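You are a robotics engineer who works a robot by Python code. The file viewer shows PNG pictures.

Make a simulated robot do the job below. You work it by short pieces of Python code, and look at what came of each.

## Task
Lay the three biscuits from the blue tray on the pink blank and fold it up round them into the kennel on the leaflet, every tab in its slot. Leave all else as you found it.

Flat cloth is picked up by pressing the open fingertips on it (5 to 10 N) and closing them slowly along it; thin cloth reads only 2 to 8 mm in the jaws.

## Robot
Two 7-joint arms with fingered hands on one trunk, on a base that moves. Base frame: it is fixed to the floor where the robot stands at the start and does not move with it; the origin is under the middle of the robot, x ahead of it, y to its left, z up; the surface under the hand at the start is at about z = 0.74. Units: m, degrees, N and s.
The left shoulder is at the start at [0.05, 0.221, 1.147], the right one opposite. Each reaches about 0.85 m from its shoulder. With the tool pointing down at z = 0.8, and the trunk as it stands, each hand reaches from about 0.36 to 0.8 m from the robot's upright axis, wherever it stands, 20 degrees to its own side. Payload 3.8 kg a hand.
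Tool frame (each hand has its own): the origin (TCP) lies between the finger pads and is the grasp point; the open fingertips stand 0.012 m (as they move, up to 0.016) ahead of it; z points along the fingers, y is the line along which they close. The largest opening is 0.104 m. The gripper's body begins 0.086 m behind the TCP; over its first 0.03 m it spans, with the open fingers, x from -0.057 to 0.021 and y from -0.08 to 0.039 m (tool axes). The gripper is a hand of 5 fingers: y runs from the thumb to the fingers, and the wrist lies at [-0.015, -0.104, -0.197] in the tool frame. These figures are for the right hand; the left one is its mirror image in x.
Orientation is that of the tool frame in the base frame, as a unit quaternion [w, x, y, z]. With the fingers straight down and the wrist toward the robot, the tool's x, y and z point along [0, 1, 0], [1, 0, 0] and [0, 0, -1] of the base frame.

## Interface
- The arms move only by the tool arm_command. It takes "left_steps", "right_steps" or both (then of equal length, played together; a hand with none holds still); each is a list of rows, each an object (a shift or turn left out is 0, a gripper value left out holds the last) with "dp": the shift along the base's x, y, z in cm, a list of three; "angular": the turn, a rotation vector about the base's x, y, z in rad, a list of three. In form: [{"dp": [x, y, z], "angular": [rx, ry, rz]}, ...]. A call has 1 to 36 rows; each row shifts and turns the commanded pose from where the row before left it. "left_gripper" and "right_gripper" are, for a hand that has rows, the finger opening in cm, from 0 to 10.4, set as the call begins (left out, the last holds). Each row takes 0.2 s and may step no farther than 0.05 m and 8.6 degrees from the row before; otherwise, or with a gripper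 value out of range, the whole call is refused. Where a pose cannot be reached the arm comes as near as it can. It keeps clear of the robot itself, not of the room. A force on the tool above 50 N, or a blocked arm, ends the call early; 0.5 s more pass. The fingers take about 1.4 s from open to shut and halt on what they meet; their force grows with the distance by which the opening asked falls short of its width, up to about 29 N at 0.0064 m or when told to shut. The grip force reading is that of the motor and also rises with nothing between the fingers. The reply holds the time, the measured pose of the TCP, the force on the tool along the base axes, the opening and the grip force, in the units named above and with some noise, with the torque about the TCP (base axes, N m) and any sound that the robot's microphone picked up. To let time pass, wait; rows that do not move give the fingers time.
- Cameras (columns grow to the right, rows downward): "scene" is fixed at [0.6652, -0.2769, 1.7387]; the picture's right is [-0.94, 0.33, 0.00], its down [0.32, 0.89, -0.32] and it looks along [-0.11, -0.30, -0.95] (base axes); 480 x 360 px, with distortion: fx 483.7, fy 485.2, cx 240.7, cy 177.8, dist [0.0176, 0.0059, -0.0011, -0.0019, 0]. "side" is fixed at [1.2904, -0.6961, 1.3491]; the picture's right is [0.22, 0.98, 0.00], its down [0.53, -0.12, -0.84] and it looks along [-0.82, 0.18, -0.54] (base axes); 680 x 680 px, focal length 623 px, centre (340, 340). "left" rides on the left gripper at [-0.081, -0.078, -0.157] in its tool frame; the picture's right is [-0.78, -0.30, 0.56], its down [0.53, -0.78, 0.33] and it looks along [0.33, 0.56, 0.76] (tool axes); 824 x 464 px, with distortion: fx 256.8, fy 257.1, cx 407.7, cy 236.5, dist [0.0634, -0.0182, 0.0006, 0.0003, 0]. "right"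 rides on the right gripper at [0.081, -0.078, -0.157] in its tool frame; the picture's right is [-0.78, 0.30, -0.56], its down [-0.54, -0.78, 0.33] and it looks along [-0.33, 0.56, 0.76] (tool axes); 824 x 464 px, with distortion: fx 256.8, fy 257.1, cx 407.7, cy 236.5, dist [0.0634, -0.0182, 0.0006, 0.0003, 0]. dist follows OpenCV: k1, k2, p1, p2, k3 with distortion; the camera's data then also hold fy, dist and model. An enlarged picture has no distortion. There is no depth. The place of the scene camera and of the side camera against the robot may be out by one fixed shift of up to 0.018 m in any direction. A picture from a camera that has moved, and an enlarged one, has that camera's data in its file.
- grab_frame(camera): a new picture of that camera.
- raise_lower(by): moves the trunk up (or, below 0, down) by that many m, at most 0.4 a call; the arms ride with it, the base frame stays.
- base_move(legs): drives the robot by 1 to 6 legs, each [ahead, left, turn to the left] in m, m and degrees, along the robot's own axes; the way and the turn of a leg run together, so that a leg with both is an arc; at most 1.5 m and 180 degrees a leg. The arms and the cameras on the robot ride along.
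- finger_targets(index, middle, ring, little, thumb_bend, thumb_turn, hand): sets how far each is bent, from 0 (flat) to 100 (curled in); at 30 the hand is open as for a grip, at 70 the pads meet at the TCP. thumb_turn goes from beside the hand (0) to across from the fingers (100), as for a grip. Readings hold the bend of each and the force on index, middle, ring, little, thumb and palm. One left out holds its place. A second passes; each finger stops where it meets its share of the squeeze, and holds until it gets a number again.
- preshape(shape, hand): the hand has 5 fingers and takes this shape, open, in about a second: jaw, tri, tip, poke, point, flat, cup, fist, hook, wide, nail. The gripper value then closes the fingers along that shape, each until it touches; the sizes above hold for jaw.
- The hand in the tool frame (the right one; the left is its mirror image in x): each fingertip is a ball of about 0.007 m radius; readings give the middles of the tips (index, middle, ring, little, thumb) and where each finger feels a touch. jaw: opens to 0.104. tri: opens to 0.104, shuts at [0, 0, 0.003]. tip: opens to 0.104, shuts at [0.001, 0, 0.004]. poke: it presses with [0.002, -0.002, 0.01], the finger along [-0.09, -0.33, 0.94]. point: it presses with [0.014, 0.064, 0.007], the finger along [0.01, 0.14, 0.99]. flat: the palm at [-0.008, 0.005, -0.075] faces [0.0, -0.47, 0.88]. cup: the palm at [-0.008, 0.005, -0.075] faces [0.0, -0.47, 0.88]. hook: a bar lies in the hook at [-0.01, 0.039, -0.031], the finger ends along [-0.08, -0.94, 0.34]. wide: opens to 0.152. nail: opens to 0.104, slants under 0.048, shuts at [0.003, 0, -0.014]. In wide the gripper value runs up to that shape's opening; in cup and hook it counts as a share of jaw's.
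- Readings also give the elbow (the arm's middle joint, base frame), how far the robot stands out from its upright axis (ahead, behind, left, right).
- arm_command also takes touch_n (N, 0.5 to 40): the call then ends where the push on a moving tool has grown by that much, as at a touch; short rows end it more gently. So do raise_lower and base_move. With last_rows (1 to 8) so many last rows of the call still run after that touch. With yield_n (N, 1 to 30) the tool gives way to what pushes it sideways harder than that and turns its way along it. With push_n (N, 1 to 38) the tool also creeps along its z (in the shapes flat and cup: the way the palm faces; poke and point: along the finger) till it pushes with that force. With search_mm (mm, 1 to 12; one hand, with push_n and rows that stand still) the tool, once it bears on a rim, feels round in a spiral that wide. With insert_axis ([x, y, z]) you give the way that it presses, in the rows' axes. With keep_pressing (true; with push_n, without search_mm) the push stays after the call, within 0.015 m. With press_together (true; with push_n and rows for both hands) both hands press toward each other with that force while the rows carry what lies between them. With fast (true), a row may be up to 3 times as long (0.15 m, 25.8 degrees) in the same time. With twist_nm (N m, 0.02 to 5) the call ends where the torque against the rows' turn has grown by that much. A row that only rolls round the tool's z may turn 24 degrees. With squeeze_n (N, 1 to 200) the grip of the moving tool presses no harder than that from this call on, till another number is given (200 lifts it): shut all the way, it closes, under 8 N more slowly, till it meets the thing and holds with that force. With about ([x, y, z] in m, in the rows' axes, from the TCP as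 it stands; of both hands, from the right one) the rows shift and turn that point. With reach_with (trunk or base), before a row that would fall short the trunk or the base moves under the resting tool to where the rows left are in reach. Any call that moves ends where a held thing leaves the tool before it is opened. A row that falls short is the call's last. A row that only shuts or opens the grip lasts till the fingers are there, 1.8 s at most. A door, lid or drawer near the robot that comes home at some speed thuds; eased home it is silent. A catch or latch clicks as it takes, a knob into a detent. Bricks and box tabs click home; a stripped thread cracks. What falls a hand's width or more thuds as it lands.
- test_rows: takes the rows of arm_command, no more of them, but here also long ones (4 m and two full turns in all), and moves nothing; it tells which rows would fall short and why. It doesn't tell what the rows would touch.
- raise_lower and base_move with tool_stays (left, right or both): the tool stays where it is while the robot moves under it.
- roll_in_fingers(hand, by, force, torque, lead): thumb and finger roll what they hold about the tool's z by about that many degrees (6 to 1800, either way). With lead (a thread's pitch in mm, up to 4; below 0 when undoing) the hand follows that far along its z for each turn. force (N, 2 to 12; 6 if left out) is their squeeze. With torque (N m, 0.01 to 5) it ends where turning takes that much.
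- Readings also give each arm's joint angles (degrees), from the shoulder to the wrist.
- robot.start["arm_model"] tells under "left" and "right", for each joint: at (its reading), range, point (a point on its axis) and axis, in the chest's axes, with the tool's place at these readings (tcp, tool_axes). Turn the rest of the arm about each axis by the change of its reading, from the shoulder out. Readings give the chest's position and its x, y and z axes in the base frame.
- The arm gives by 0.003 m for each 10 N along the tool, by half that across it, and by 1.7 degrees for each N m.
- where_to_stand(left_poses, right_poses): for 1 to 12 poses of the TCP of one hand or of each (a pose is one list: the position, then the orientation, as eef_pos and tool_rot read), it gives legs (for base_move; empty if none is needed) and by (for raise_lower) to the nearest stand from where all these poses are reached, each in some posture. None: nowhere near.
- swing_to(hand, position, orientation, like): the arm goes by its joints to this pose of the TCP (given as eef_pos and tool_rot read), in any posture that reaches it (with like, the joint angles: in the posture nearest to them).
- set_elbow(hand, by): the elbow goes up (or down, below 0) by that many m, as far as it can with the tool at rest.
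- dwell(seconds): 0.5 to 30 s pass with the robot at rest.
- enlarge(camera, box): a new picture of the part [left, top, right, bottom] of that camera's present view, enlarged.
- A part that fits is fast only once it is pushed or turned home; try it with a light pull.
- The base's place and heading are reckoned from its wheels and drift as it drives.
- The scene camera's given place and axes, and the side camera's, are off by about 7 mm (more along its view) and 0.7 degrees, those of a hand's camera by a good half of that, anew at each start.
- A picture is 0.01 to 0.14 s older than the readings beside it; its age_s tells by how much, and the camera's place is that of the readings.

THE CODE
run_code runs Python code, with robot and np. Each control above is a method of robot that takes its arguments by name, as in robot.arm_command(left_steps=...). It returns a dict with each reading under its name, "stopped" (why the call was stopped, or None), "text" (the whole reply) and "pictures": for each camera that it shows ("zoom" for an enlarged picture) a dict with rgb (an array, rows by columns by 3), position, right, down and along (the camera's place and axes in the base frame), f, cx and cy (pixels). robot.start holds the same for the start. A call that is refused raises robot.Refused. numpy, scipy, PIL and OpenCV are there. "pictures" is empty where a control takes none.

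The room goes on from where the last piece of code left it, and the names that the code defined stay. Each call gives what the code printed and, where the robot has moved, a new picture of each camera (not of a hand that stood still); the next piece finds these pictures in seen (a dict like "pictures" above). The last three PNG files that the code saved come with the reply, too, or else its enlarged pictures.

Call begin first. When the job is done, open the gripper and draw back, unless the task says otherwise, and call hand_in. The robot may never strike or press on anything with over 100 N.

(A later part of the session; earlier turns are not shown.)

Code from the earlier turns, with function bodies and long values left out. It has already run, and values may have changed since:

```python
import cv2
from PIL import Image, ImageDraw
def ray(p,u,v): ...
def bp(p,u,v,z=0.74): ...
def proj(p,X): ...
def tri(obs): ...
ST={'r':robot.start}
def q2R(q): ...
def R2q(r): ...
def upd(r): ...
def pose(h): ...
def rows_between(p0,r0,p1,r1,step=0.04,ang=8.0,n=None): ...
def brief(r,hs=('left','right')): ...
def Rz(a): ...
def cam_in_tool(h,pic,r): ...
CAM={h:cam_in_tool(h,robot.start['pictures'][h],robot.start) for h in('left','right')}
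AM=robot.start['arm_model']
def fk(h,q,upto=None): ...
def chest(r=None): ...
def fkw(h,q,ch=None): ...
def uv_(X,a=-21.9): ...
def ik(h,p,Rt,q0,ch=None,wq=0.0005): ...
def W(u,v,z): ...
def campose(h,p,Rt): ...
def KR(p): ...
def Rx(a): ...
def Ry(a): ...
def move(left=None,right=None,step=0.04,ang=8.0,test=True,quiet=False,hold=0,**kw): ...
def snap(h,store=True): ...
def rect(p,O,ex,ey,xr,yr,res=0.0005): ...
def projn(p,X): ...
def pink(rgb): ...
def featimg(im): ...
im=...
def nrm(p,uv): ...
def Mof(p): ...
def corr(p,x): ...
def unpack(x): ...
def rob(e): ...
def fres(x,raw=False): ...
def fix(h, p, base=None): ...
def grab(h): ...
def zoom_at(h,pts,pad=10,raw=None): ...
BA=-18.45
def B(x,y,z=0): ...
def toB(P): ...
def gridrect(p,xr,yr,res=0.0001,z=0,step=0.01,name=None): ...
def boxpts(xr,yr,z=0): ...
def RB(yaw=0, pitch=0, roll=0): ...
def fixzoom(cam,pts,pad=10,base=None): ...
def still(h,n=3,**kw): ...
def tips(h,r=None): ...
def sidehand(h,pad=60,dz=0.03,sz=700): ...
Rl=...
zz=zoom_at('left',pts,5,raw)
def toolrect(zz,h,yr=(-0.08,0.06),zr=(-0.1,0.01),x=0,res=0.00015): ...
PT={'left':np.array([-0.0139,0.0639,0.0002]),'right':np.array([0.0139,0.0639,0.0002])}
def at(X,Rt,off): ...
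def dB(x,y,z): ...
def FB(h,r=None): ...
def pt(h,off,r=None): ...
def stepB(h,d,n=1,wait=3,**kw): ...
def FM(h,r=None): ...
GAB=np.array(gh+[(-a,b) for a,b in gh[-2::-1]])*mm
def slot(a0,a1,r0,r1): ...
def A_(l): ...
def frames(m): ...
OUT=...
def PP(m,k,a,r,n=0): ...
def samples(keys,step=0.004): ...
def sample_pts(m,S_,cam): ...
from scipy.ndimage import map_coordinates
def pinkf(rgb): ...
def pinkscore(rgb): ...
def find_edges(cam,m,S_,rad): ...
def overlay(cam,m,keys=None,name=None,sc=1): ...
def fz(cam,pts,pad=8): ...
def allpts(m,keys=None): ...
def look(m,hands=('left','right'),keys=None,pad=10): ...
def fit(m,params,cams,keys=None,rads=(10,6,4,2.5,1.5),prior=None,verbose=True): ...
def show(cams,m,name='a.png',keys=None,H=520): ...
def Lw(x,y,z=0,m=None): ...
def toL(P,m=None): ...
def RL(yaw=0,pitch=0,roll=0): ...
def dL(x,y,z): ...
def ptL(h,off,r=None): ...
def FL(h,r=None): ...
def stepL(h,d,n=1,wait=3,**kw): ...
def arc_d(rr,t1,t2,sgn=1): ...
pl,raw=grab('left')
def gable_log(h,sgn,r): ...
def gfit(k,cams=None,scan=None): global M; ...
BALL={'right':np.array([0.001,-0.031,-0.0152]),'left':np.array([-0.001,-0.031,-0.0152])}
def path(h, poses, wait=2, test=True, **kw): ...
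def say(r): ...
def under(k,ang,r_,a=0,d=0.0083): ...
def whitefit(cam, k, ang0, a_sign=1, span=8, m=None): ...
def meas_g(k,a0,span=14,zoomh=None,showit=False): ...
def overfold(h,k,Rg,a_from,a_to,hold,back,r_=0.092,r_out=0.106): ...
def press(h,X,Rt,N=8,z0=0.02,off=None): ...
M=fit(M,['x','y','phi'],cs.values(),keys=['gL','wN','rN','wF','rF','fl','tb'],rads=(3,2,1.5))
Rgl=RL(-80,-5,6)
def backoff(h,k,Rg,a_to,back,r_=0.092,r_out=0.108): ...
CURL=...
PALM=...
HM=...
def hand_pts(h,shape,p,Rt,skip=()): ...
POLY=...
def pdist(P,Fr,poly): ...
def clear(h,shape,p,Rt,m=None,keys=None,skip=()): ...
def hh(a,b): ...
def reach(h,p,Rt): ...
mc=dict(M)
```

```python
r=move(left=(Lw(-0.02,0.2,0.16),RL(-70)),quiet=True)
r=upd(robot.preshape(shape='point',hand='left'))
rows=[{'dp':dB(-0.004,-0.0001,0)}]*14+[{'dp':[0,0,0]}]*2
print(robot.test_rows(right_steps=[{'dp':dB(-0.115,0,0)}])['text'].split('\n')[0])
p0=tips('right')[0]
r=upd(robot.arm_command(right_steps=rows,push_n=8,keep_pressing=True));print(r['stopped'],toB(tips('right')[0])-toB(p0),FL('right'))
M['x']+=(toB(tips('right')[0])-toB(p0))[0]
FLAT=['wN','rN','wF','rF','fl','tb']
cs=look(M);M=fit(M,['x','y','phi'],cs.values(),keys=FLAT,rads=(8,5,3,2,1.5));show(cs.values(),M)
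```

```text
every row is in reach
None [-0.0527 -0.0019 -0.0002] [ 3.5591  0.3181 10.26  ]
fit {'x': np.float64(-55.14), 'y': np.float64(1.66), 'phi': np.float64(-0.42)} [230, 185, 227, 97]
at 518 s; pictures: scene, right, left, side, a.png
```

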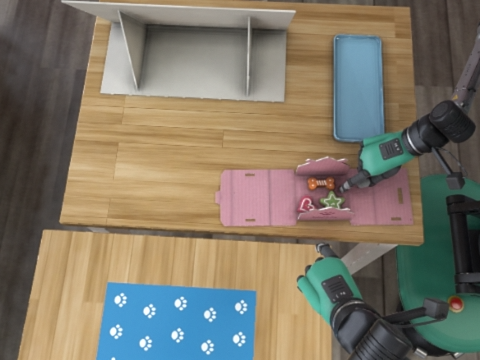

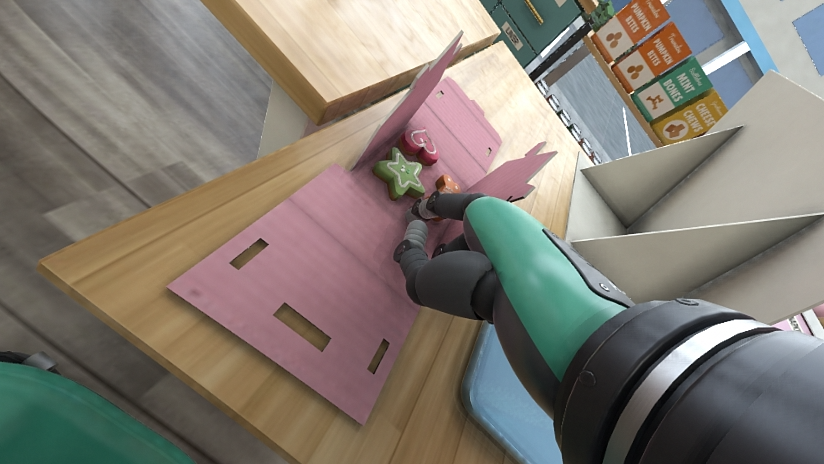

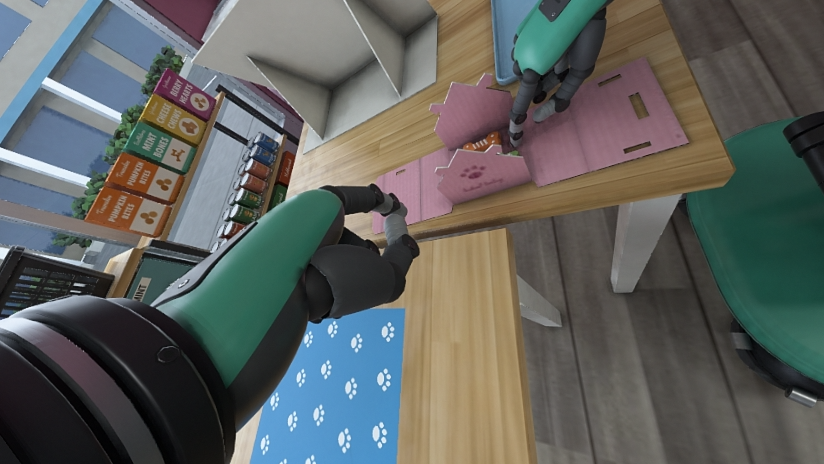

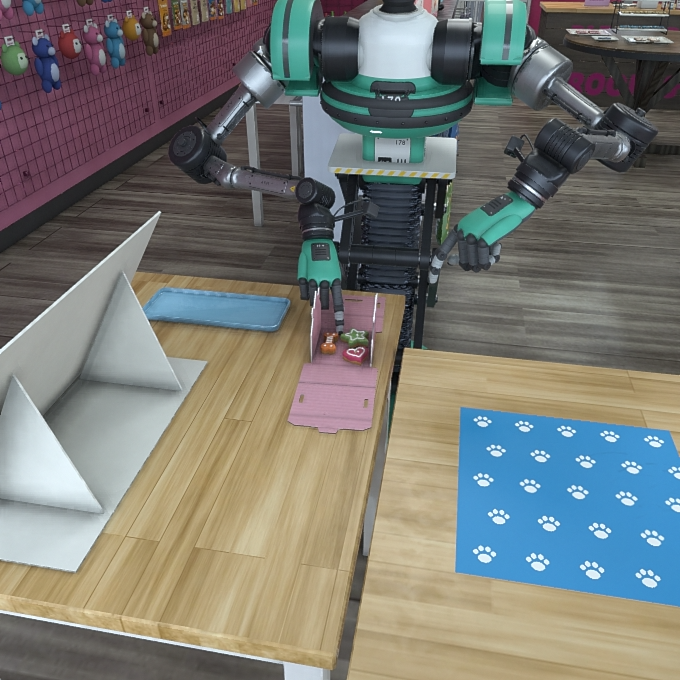

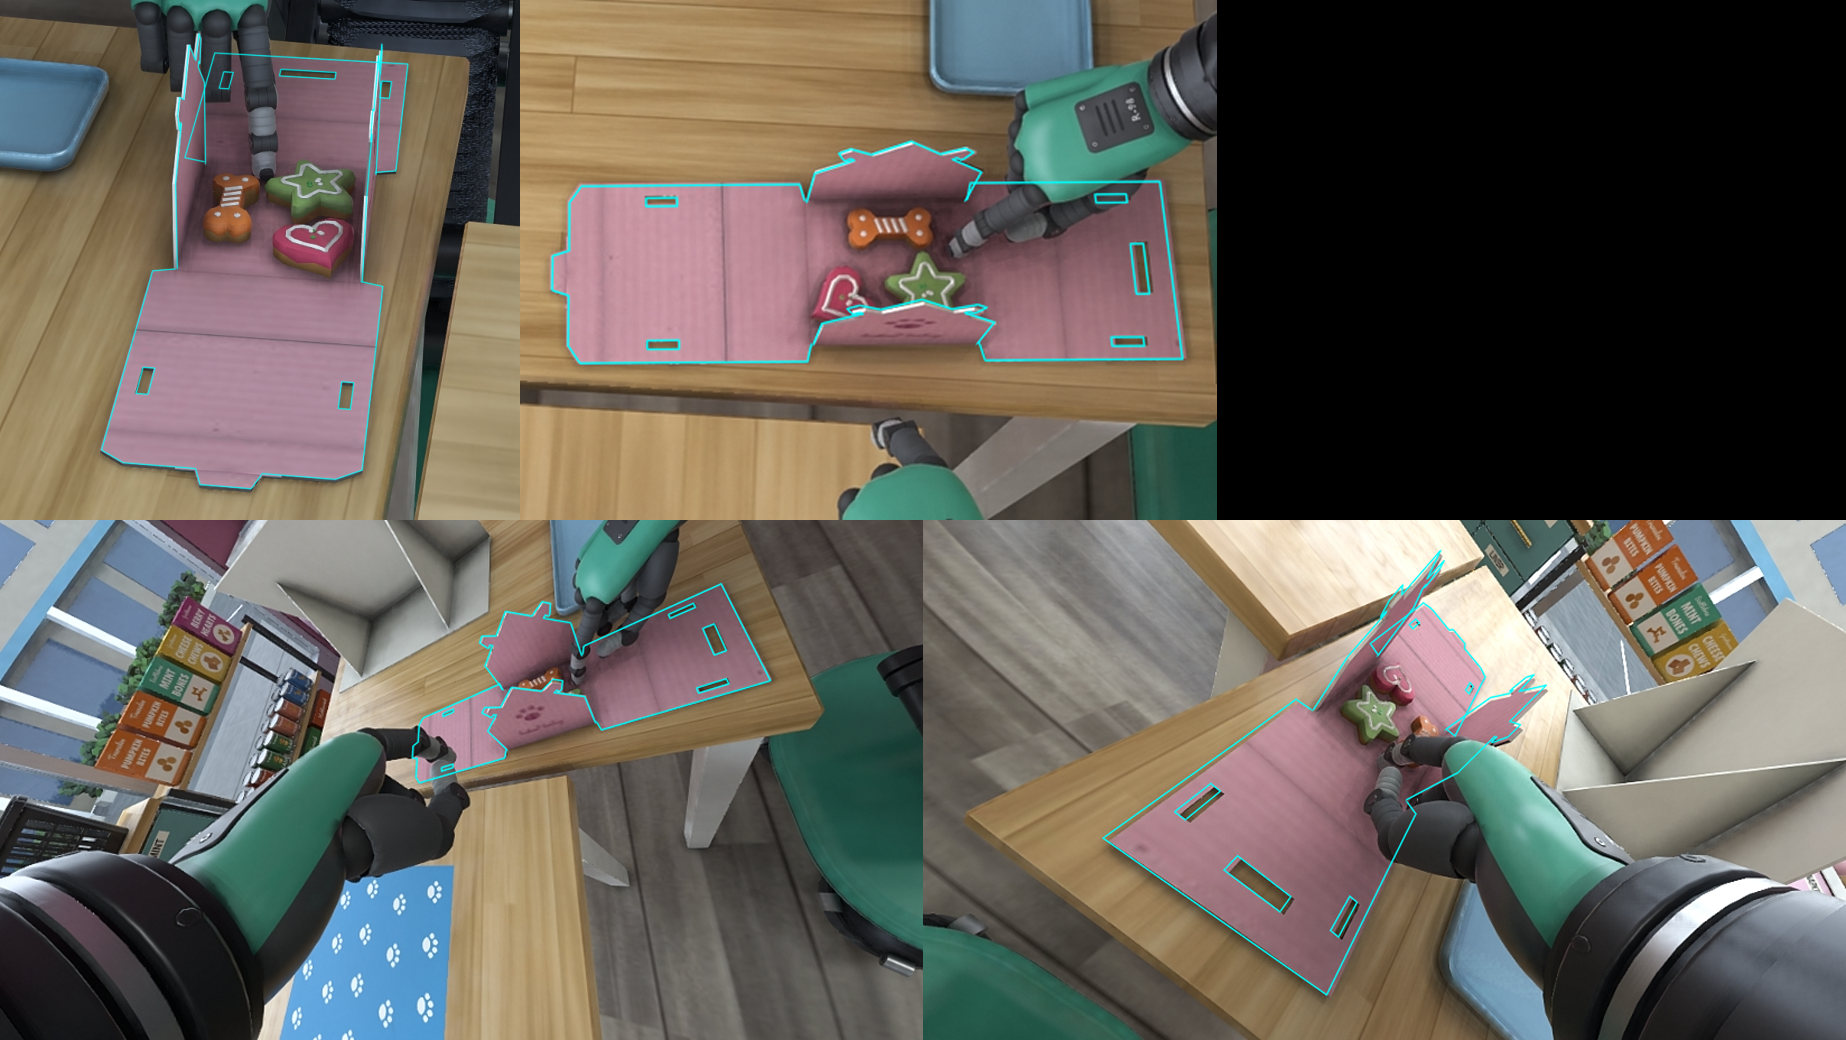

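```python
p0=tips('right')[0]
r=upd(robot.arm_command(right_steps=[{'dp':dB(-0.004,-0.0001,0)}]*16+[{'dp':dB(0.0015,0,0)}]*2+[{'dp':[0,0,0]}]*2,push_n=8,keep_pressing=True));print(r['stopped'],toB(tips('right')[0])-toB(p0),FL('right'))
M['x']+=(toB(tips('right')[0])-toB(p0))[0];M['phi']-=2;M['y']-=0.003
r=upd(robot.arm_command(right_steps=[{'dp':[0,0,0.1]}]*8+[{'dp':[0,0,0.4]}]*4));print(FL('right'),toB(tips('right')[0]))
r=stepL('right',(-0.03,0,0.03),n=4,wait=0);r=stepL('right',(-0.04,-0.01,0.06),n=4,wait=1)
cs=look(M);M=fit(M,['x','y','phi'],cs.values(),keys=FLAT,rads=(8,5,3,2,1.5));meas_g('gL',90,span=5);meas_g('gR',90,span=5);show(cs.values(),M)
```

```text
None [-0.0614 -0.0022 -0.0002] [2.8171 0.0753 9.77  ]
[-0.681   0.3825  0.3   ] [-0.1652 -0.0137  0.0221]
fit {'x': np.float64(-121.07), 'y': np.float64(-3.54), 'phi': np.float64(-2.91)} [258, 186, 187, 207]
gL white 88.6 q=82
gR white 90.7 q=91
at 527 s; pictures: scene, right, side, a.png
```

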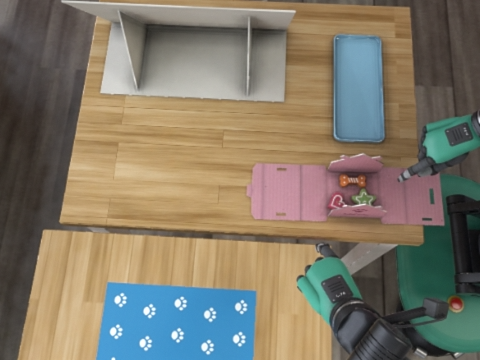

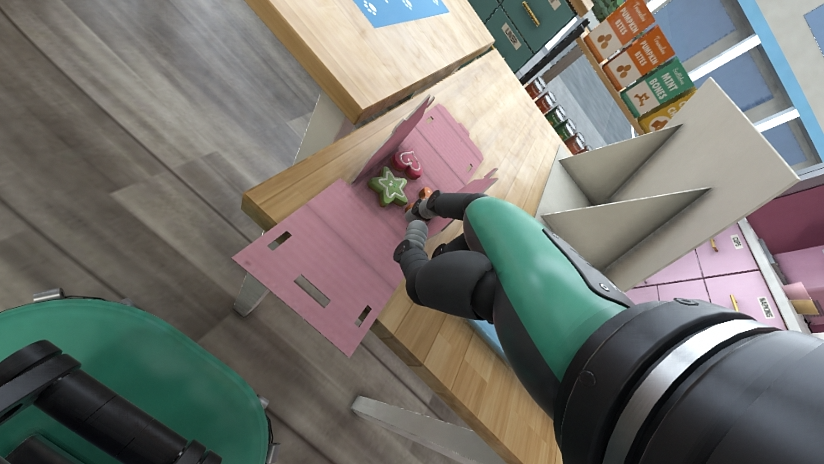

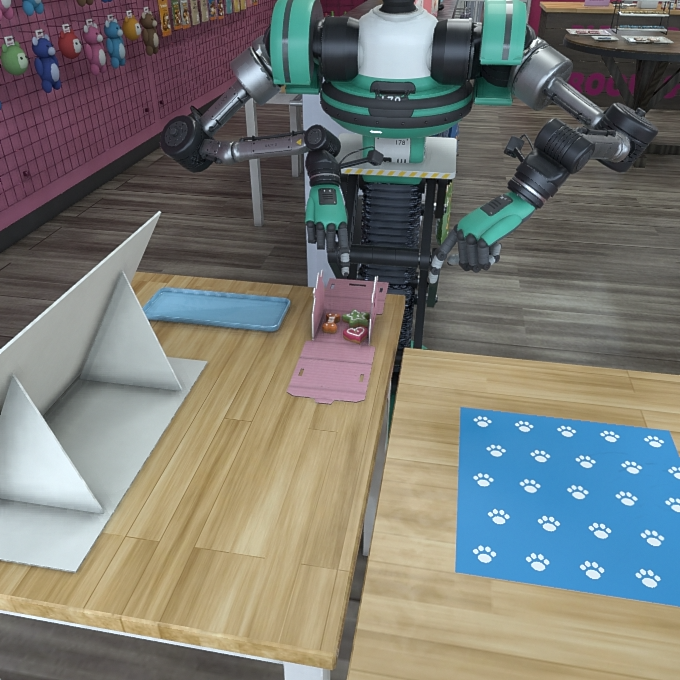

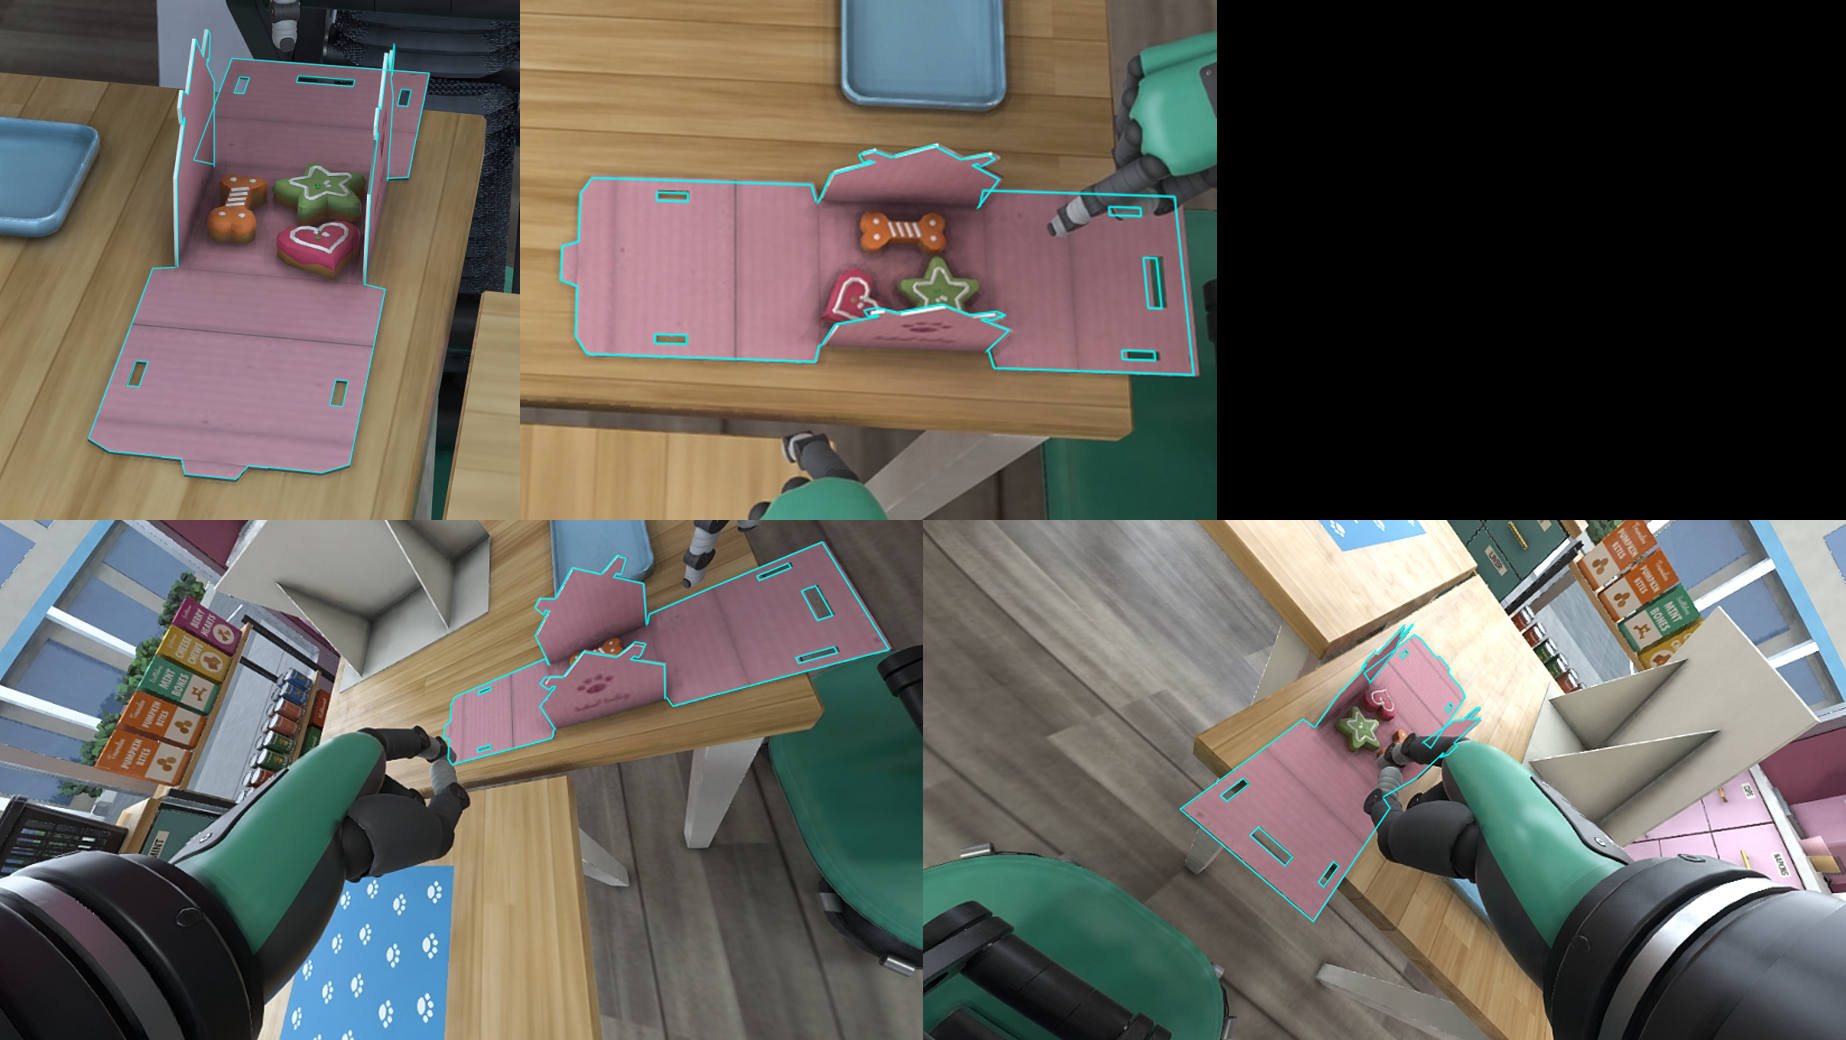

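```python
TH=0.002;M['z']=-0.0003
r=move(right=(Lw(-0.16,-0.17,0.13),RL(35)),quiet=True)
def campose2(h,p,Rt): return fix(h,campose(h,p,Rt))
def cam_at(h,X,Rt): return (np.array(X)-Rt.apply(CAM[h][0]),Rt)
pl,Rl=cam_at('left',Lw(0,0,0.33),RL(-70,-12))
print(toL(pl),reach('left',pl,Rl),projn(campose2('left',pl,Rl),[Lw(x,y,z) for x in(-0.06,0.06) for y in(-0.06,0.06) for z in(0,0.1)]))
r=move(left=(Lw(0.0,0.15,0.19),RL(-70,-12)),quiet=True)
r=move(left=(pl,Rl),hold=3,step=0.02)
def toprect(cam,z,xr,yr,res=0.0002,m=None):
    m=m or M
    return rect(cam,Lw(0,0,z,m),Rz(BA+m['phi']).apply([1,0,0]),Rz(BA+m['phi']).apply([0,1,0]),xr,yr,res).copy()
cl,raw=grab('left');zz=zoom_at('left',[Lw(x,y,z) for x in(-0.06,0.06) for y in(-0.058,0.058) for z in(0,0.1)],4,raw)
M1=fit(M,['x','y','phi'],[cl],keys=FLAT,rads=(3,2,1.5))
print(toL(cl['position'],M1))
im=toprect(zz,0.092,(-0.06,0.06),(-0.062,0.062),0.000125,M1)
for y in(0.047,0.053,-0.047,-0.053):
    v=int(round((0.062-y)/0.000125));im[v,::3]=(0,255,255)
Image.fromarray(im).save('a.png');overlay(zz,M1,name='b.png');
```

```text
NOT MOVED: right hand would fall short: row 1, 2, 3, 4 (row 1: joint 4 at its end (1 is at the shoulder); short by 0.035 m and 5.0 degrees; the last pose is in reach with the trunk moved by 0.1 m; with reach_with the robot looks for a place from which the rows are in reach)
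Traceback (most recent call last):
  File "code80", line 3, in <module>
    r=move(right=(Lw(-0.16,-0.17,0.13),RL(35)),quiet=True)
  File "code14", line 14, in move
    print('NOT MOVED:',t.split('\n')[0]);raise RuntimeError('short')
                                         ^^^^^^^^^^^^^^^^^^^^^^^^^^^
RuntimeError: short
at 527 s; pictures: scene, side
```

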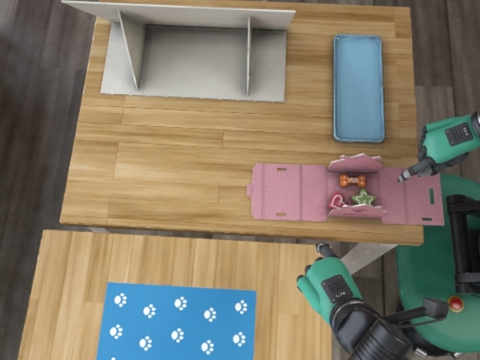

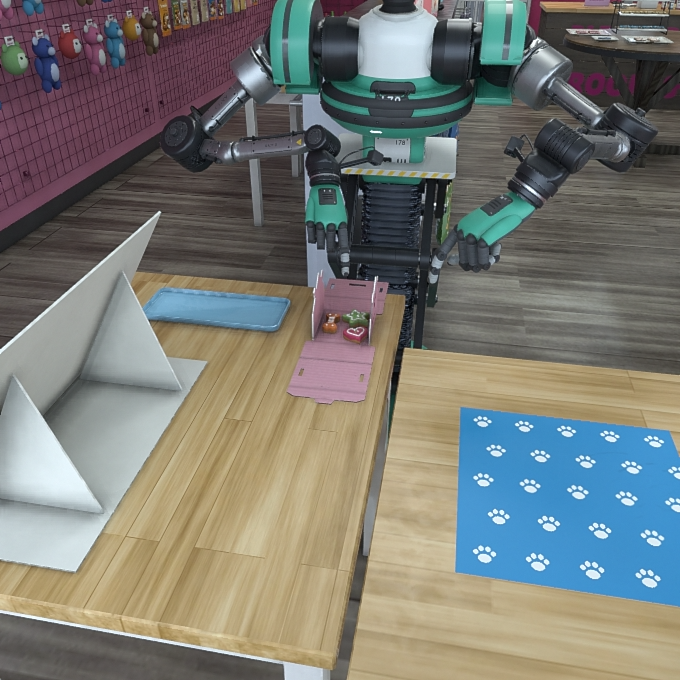

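```python
print(reach('right',*pose('right')),ST['r']['right_joint angles'])
r=move(right=(Lw(-0.12,-0.16,0.11),RL(50)),quiet=True);print(reach('right',*pose('right')),ST['r']['right_joint angles'])
def campose2(h,p,Rt): return fix(h,campose(h,p,Rt))
def cam_at(h,X,Rt): return (np.array(X)-Rt.apply(CAM[h][0]),Rt)
pl,Rl=cam_at('left',Lw(0,0,0.33),RL(-70,-12))
print(toL(pl),reach('left',pl,Rl),hh(('left','point',pl,Rl),('right','point',*pose('right'))),clear('left','point',pl,Rl,keys=['gL','gR']))
r=move(left=(Lw(0.08,0.15,0.19),RL(-70,-12)),quiet=True)
r=move(left=(pl,Rl),hold=3,step=0.02)
def toprect(cam,z,xr,yr,res=0.0002,m=None):
    m=m or M
    return rect(cam,Lw(0,0,z,m),Rz(BA+m['phi']).apply([1,0,0]),Rz(BA+m['phi']).apply([0,1,0]),xr,yr,res).copy()
cl,raw=grab('left');zz=zoom_at('left',[Lw(x,y,z) for x in(-0.06,0.06) for y in(-0.058,0.058) for z in(0,0.1)],4,raw)
M1=fit(M,['x','y','phi'],[cl],keys=FLAT,rads=(3,2,1.5))
print(toL(cl['position'],M1))
im=toprect(zz,0.092,(-0.06,0.06),(-0.062,0.062),0.000125,M1)
for y in(0.047,0.053,-0.047,-0.053):
    v=int(round((0.062-y)/0.000125));im[v,::3]=(0,255,255)
Image.fromarray(im).save('a.png');overlay(zz,M1,name='b.png');
```

```text
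0.254 [29.3, 51.4, -61.1, 143.9, 10.6, -83.3, 61.1]
NOT MOVED: right hand would fall short: row 1, 2, 3, 4, 5 (row 1: joint 4 at its end (1 is at the shoulder); short by 0.023 m and 6.0 degrees; another posture of the arm reaches the last pose; with reach_with the robot looks for a place from which the rows are in reach)
Traceback (most recent call last):
  File "code81", line 3, in <module>
    r=move(right=(Lw(-0.12,-0.16,0.11),RL(50)),quiet=True);print(reach('right',*pose('right')),ST['r']['right_joint angles'])
  File "code14", line 14, in move
    print('NOT MOVED:',t.split('\n')[0]);raise RuntimeError('short')
                                         ^^^^^^^^^^^^^^^^^^^^^^^^^^^
RuntimeError: short
at 527 s; pictures: scene, side
```

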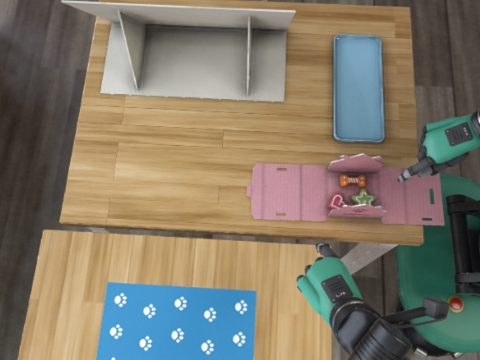

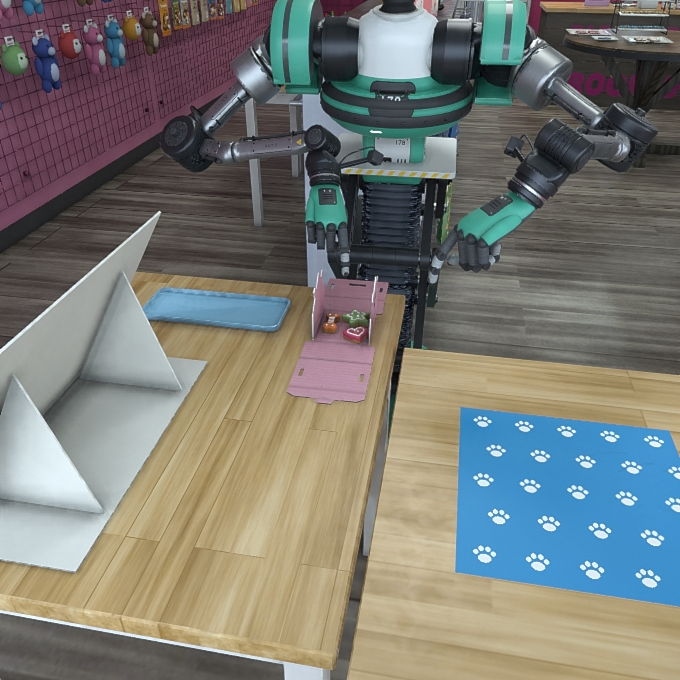

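```python
r=upd(robot.raise_lower(by=0.06,tool_stays='both'));brief(r);print(r['chest position'],r['chest axes'])
print(reach('right',*pose('right')))
for yaw,pitch in((-105,-25),(-110,-22),(-100,-28),(-115,-18)):
    Rt=RL(yaw,pitch,0);p,_=at(Lw(0.041,-0.016,0.005),Rt,PT['left']);mc=dict(M);mc.update(wN=90,rN=45)
    print(yaw,pitch,clear('left','point',p,Rt,mc,['gL','gR','rN']),reach('left',p,Rt))
```

```text
t=528.2 stopped=None
 left: p=[0.5052, -0.3125, 0.901] q=[-0.003, 1.0, 0.024, 0.0] F=[0.7, -0.2, -0.7] w=0.0964 ff=[0.0, 0.0, 0.1, 0.1, 0.1, 0.0] J=[57.0, 43.4, -52.8, 81.6, 86.2, -66.0, -42.0]
 right: p=[0.2045, -0.4681, 0.8101] q=[-0.001, 0.749, 0.663, 0.0] F=[0.2, -1.1, -0.1] w=0.0964 ff=[0.0, 0.0, 0.0, 0.1, 0.1, 0.1] J=[25.4, 50.4, -66.7, 133.1, 5.4, -73.0, 63.1]
[-0.0821, -0.2711, 1.2133] [[0.9306, -0.3576, -0.0782], [0.3587, 0.9334, 0.0], [0.073, -0.028, 0.9969]]
0.303
-105 -25 {'gL': (5.5, 20), 'gR': (15.0, 17), 'rN': (30.1, 9), 'table': (0.4, 19)} 0.609
-110 -22 {'gL': (6.0, 20), 'gR': (17.2, 17), 'rN': (31.9, 9), 'table': (0.3, 19)} 0.616
-100 -28 {'gL': (7.6, 20), 'gR': (12.7, 17), 'rN': (29.3, 9), 'table': (0.4, 19)} 0.604
-115 -18 {'gL': (8.9, 20), 'gR': (20.1, 17), 'rN': (35.1, 9), 'table': (0.3, 19)} 0.626
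at 528 s; pictures: scene, side
```

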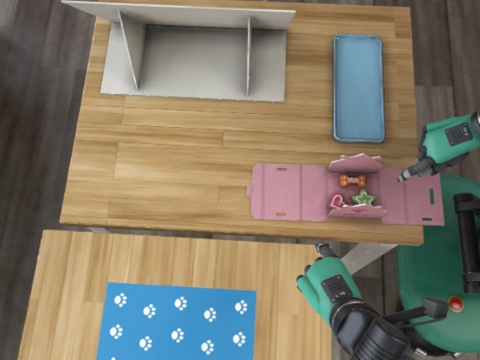

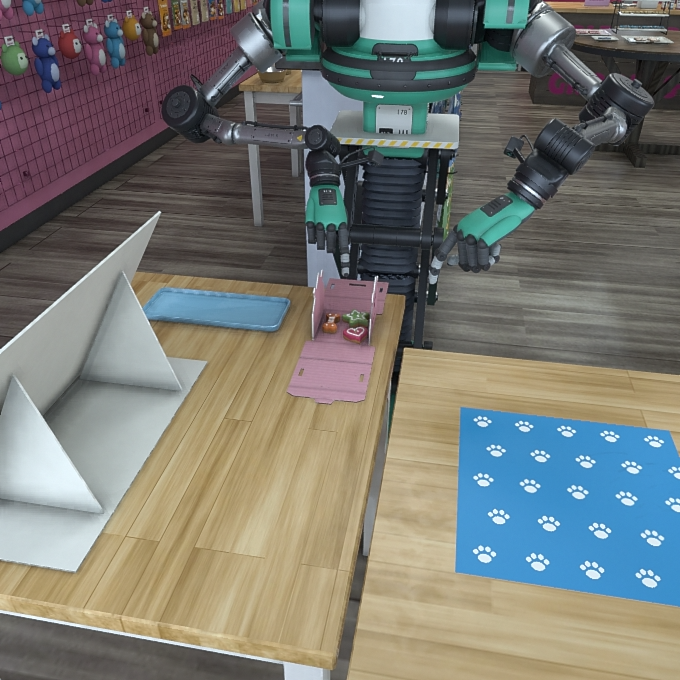

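```python
r=move(right=(Lw(-0.14,-0.14,0.08),RL(55)),quiet=True);print(reach('right',*pose('right')),ST['r']['right_joint angles'])
def campose2(h,p,Rt): return fix(h,campose(h,p,Rt))
def cam_at(h,X,Rt): return (np.array(X)-Rt.apply(CAM[h][0]),Rt)
pl,Rl=cam_at('left',Lw(0,0,0.33),RL(-70,-12))
print(toL(pl),reach('left',pl,Rl),hh(('left','point',pl,Rl),('right','point',*pose('right'))),clear('left','point',pl,Rl,keys=['gL','gR']))
r=move(left=(Lw(0.08,0.15,0.19),RL(-70,-12)),quiet=True)
r=move(left=(pl,Rl),hold=3,step=0.02)
def toprect(cam,z,xr,yr,res=0.0002,m=None):
    m=m or M
    return rect(cam,Lw(0,0,z,m),Rz(BA+m['phi']).apply([1,0,0]),Rz(BA+m['phi']).apply([0,1,0]),xr,yr,res).copy()
cl,raw=grab('left');zz=zoom_at('left',[Lw(x,y,z) for x in(-0.06,0.06) for y in(-0.058,0.058) for z in(0,0.1)],4,raw)
M1=fit(M,['x','y','phi'],[cl],keys=FLAT,rads=(3,2,1.5))
print(toL(cl['position'],M1))
im=toprect(zz,0.092,(-0.06,0.06),(-0.062,0.062),0.000125,M1)
for y in(0.047,0.053,-0.047,-0.053):
    v=int(round((0.062-y)/0.000125));im[v,::3]=(0,255,255)
Image.fromarray(im).save('a.png');overlay(zz,M1,name='b.png');
```

```text
0.319 [37.9, 79.1, -69.6, 129.7, 59.2, -33.1, -1.0]
[ 0.0914 -0.0117  0.1606] 0.573 (179.0, 22, 12) {'gL': (124.9, 21), 'gR': (78.0, 19), 'table': (142.4, 19)}
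t=533.3 stopped=None
 left: p=[0.4336, -0.523, 0.9008] q=[-0.104, 0.995, -0.011, 0.002] F=[-0.3, 0.0, -0.9] w=0.0964 ff=[0.0, 0.1, 0.0, 0.0, 0.1, 0.0] J=[71.3, 6.5, -65.8, 57.4, 70.2, -71.6, -26.9]
  >> left joints allow a turn about the tool's z of: [20.0, -120.0]
fit {'x': np.float64(-121.36), 'y': np.float64(-5.59), 'phi': np.float64(-3.16)} [206]
[0.0034 0.0048 0.3288]
at 533 s; pictures: scene, right, left, side, a.png, b.png
```

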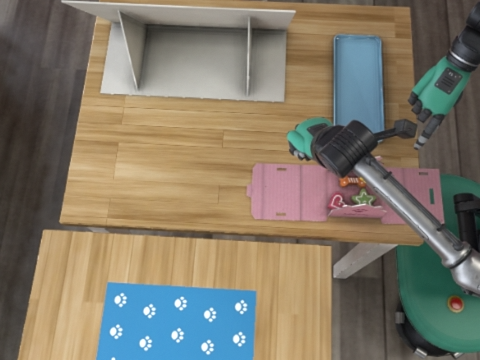

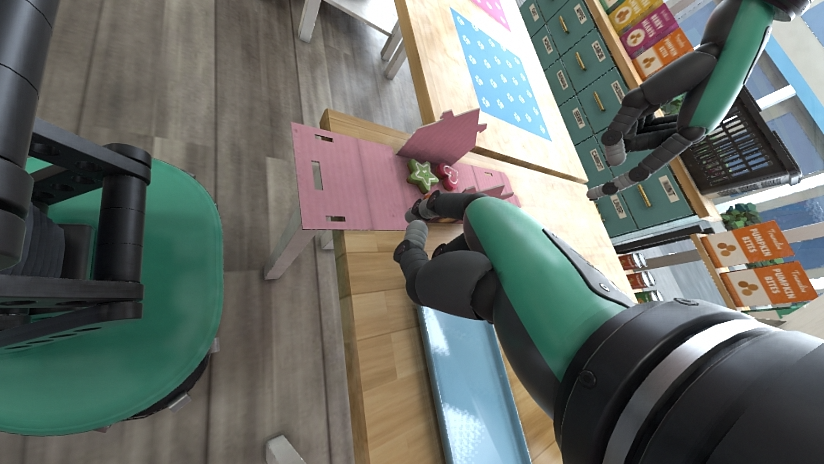

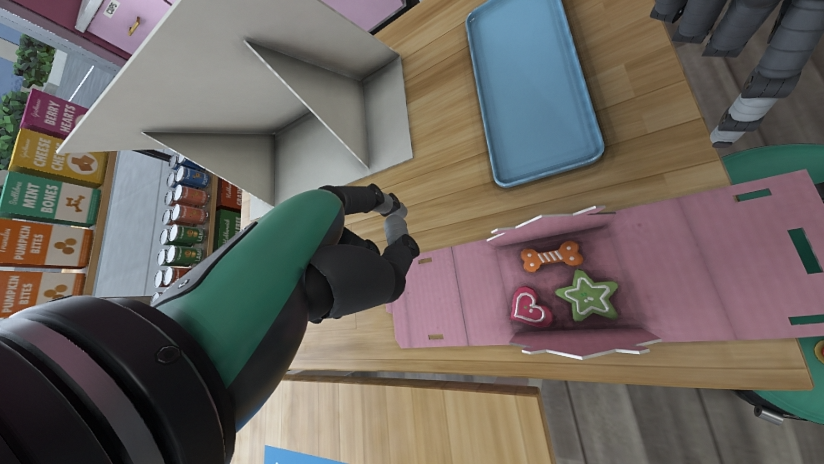

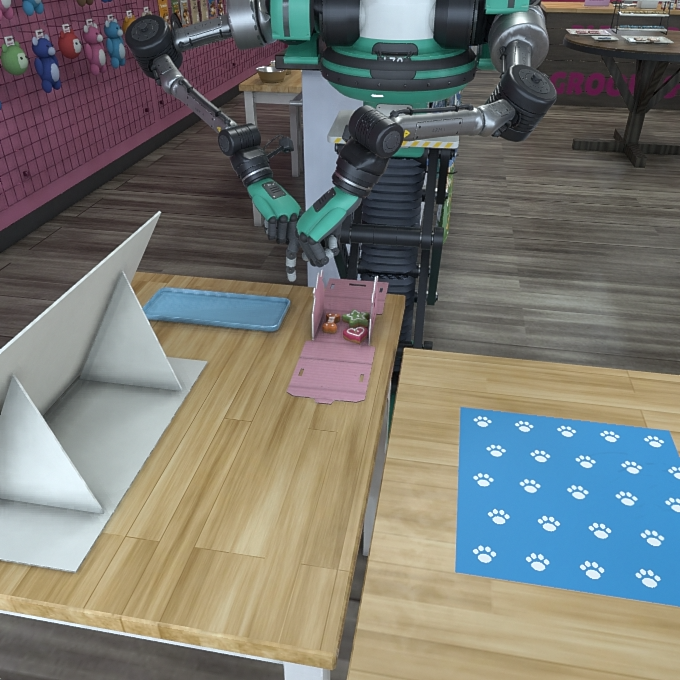

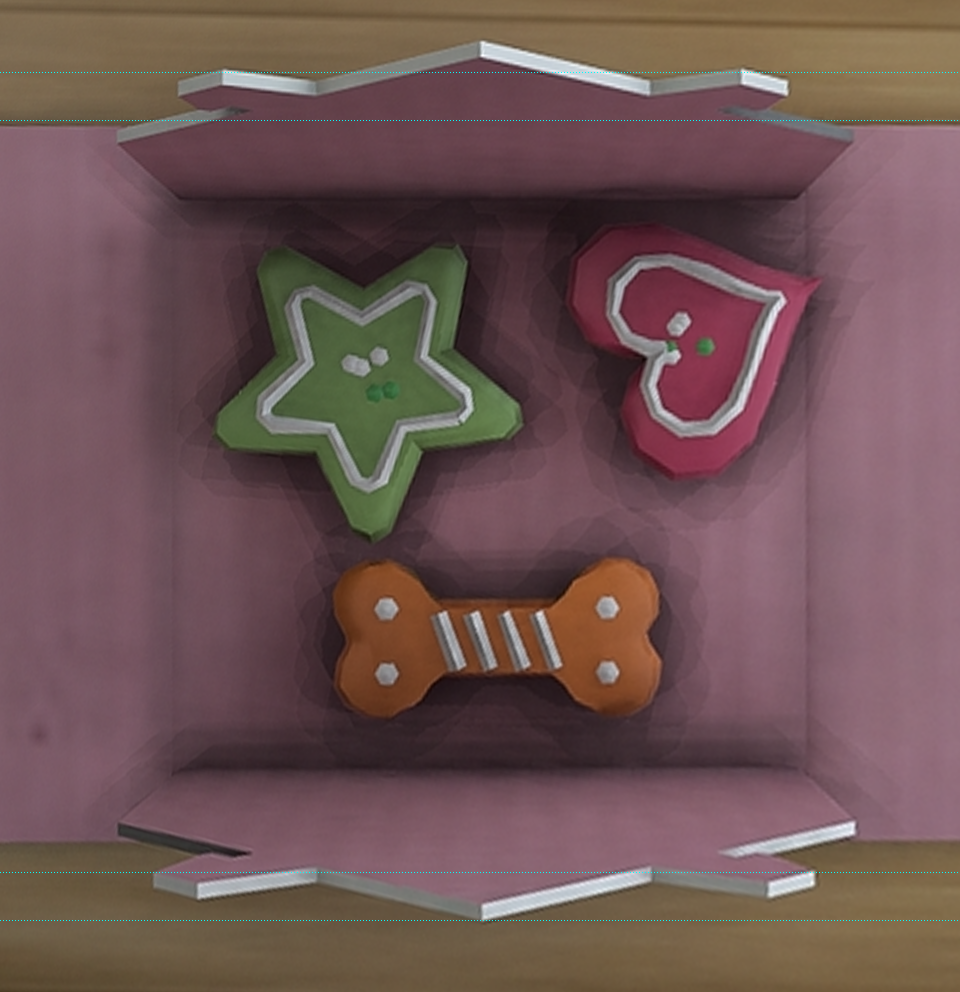

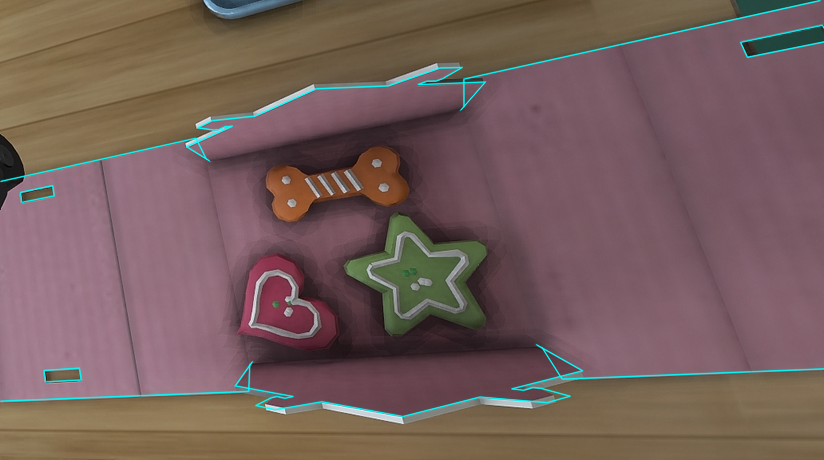

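```python
M.update(x=-0.1212,y=-0.0043,phi=-3.0)
r=move(left=at(Lw(0.0,0.10,0.17),RL(-85,-5),PT['left']),quiet=True)
Rh=RL(10)
r=move(right=at(Lw(-0.075,-0.014,0.06),Rh,PT['right']),step=0.02,quiet=True)
print(clear('right','point',*at(Lw(-0.046,-0.014,0.005),Rh,PT['right']),keys=['gL','gR']))
r=press('right',Lw(-0.046,-0.014,0),Rh,N=6)
Rp=RL(-85,-5)
m_=dict(M);m_['gL']=115.5
pp=at(under('gL',115.5,0.092,d=0.008),Rp,PT['left']);print(clear('left','point',*pp,m_,['gL','gR'],skip=(19,)),hh(('left','point',*pp),('right','point',*pose('right'))))
pp=at(under('gR',88,0.100,d=-0.008),Rp,PT['left']);print(clear('left','point',*pp,M,['gL','gR'],skip=(19,)),hh(('left','point',*pp),('right','point',*pose('right'))))
cs=look(M);M=fit(M,['x','y','phi'],cs.values(),keys=FLAT,rads=(3,2,1.5));meas_g('gL',89,span=5);meas_g('gR',91,span=5)
```

```text
{'gL': (55.5, 18), 'gR': (17.6, 0), 'table': (0.2, 19)}
touch [-48.6937 -13.3894   4.9368]
pressing [-45.4391 -13.6732   5.6885] [-1.3409 -0.6343  4.57  ] [7.9, 0.1, 0.0, 0.0, 0.0, 0.1]
{'gL': (7.2, 18), 'gR': (58.2, 18), 'table': (96.6, 18)} (58.6, 19, 17)
{'gL': (39.7, 1), 'gR': (0.9, 18), 'table': (110.3, 18)} (59.6, 19, 0)
fit {'x': np.float64(-121.13), 'y': np.float64(-3.99), 'phi': np.float64(-2.81)} [228, 175, 86, 209]
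gL white 88.2 q=76
gR white 91.0 q=96
at 544 s; pictures: scene, right, left, side, 635_zoom.png, 638_zoom.png, 639_zoom.png
```

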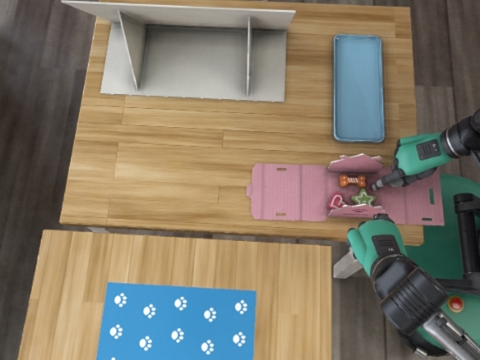

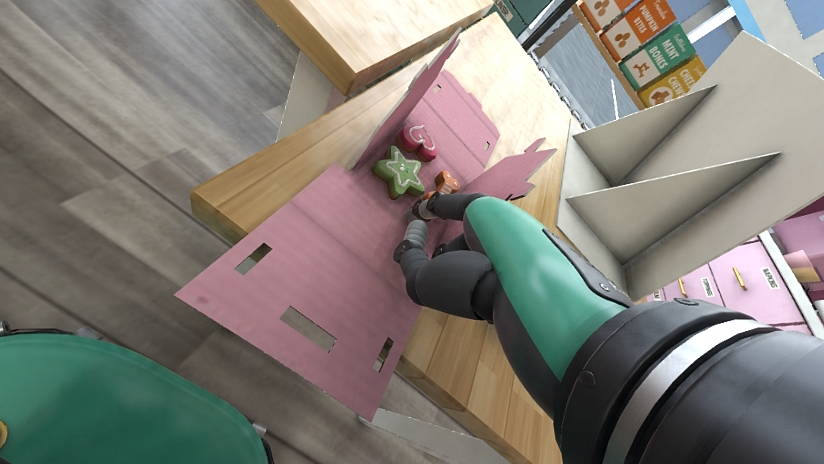

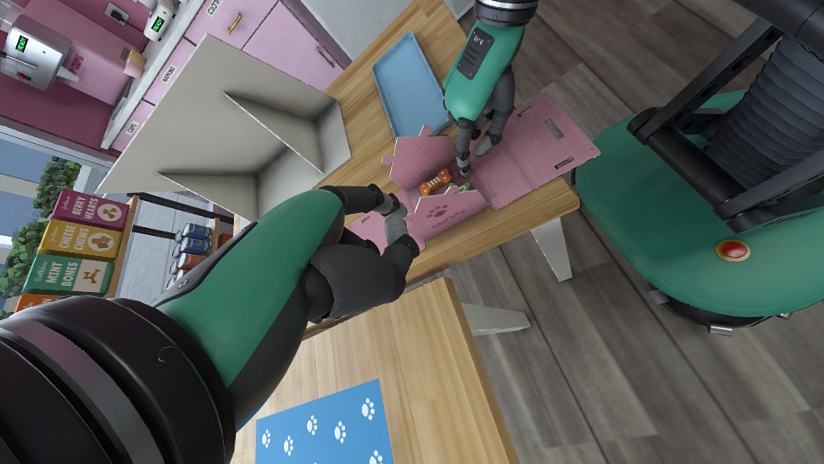

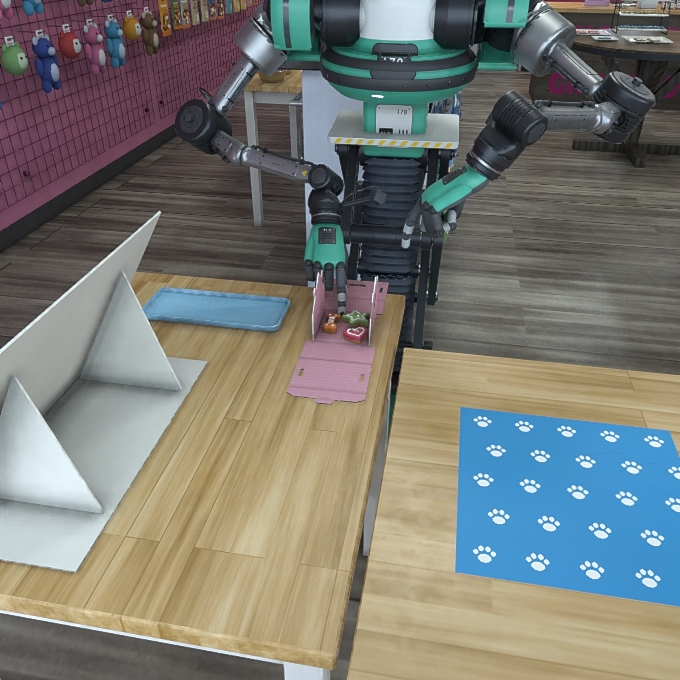

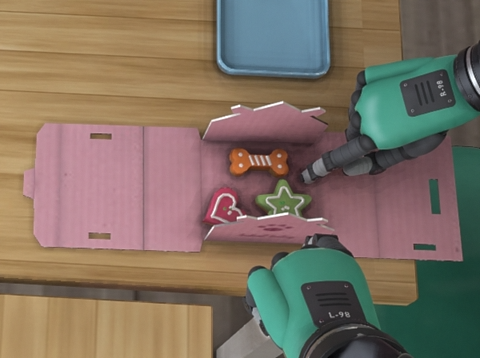

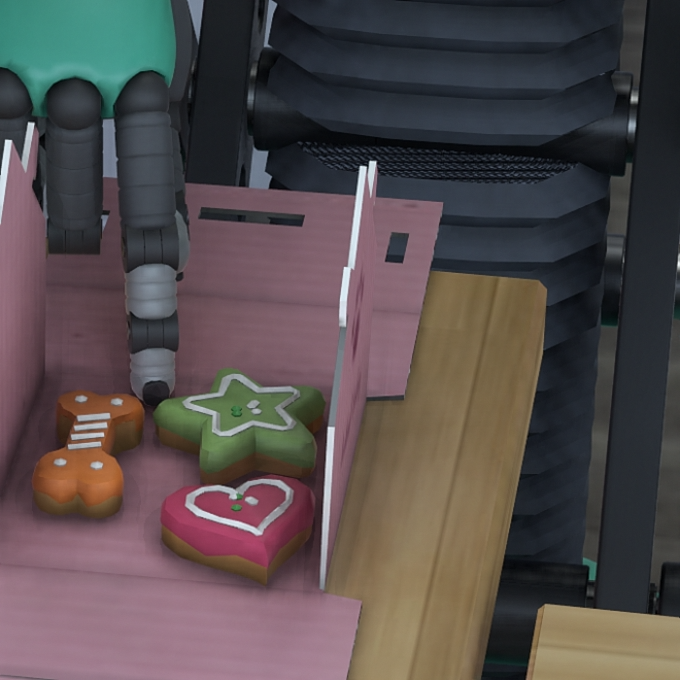

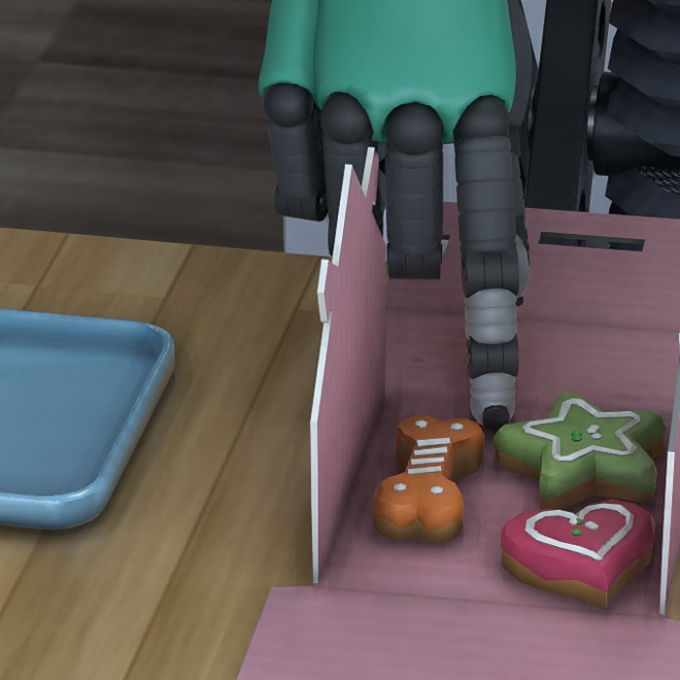

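```python
from scipy.optimize import minimize
def white2(k,a0,cam=None,a_sign=1,span=5):
    sg=-1 if k=='gR' else 1
    cam=cam or fz('side',[Lw(0,sg*0.05,0.05)],50)
    w=cv2.GaussianBlur(cam['rgb'].astype(np.float32).min(2),(0,0),2.5)
    pts=np.vstack([np.linspace(GAB[i],GAB[i+1],n)[2:-2] for i,n in((0,40),(6,10),(8,24))]);m=dict(M)
    a1,_=whitefit(cam,k,a0,a_sign,span)
    ey_=Rz(BA+M['phi']).apply([0,1,0])
    def f(x):
        m[k]=x[0];u=projn(cam,PP(m,k,a_sign*pts[:,0],pts[:,1],0)+ey_*x[1]*0.001);return -map_coordinates(w,[u[:,1],u[:,0]],order=1).mean()
    s=minimize(f,[a1,0],method='Nelder-Mead',options=dict(initial_simplex=[[a1,0],[a1+0.4,0],[a1,0.5]],xatol=0.01))
    print(k,'angle %.2f offset %.2f (fixed hinge %.1f)'%(s.x[0],s.x[1],a1));M[k]=float(s.x[0]);return s.x
white2('gL',89);white2('gR',91)
r=path('left',[at(Lw(0,0.075,0.12),Rp,PT['left']),at(under('gL',84,0.092,d=0.008),Rp,PT['left'])]+[at(under('gL',a,0.092,d=0.008),Rp,PT['left']) for a in (90,95,100,105,110,112,114)],wait=3,touch_n=3)
white2('gL',114);print(FL('left'))
```

```text
gL angle 88.68 offset 0.85 (fixed hinge 88.2)
gR angle 90.76 offset 0.43 (fixed hinge 91.0)
gL angle 114.34 offset 1.20 (fixed hinge 113.7)
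[0.0388 0.5623 0.    ]
at 551 s; pictures: scene, left, side, 641_zoom.png, 642_zoom.png, 645_zoom.png
```

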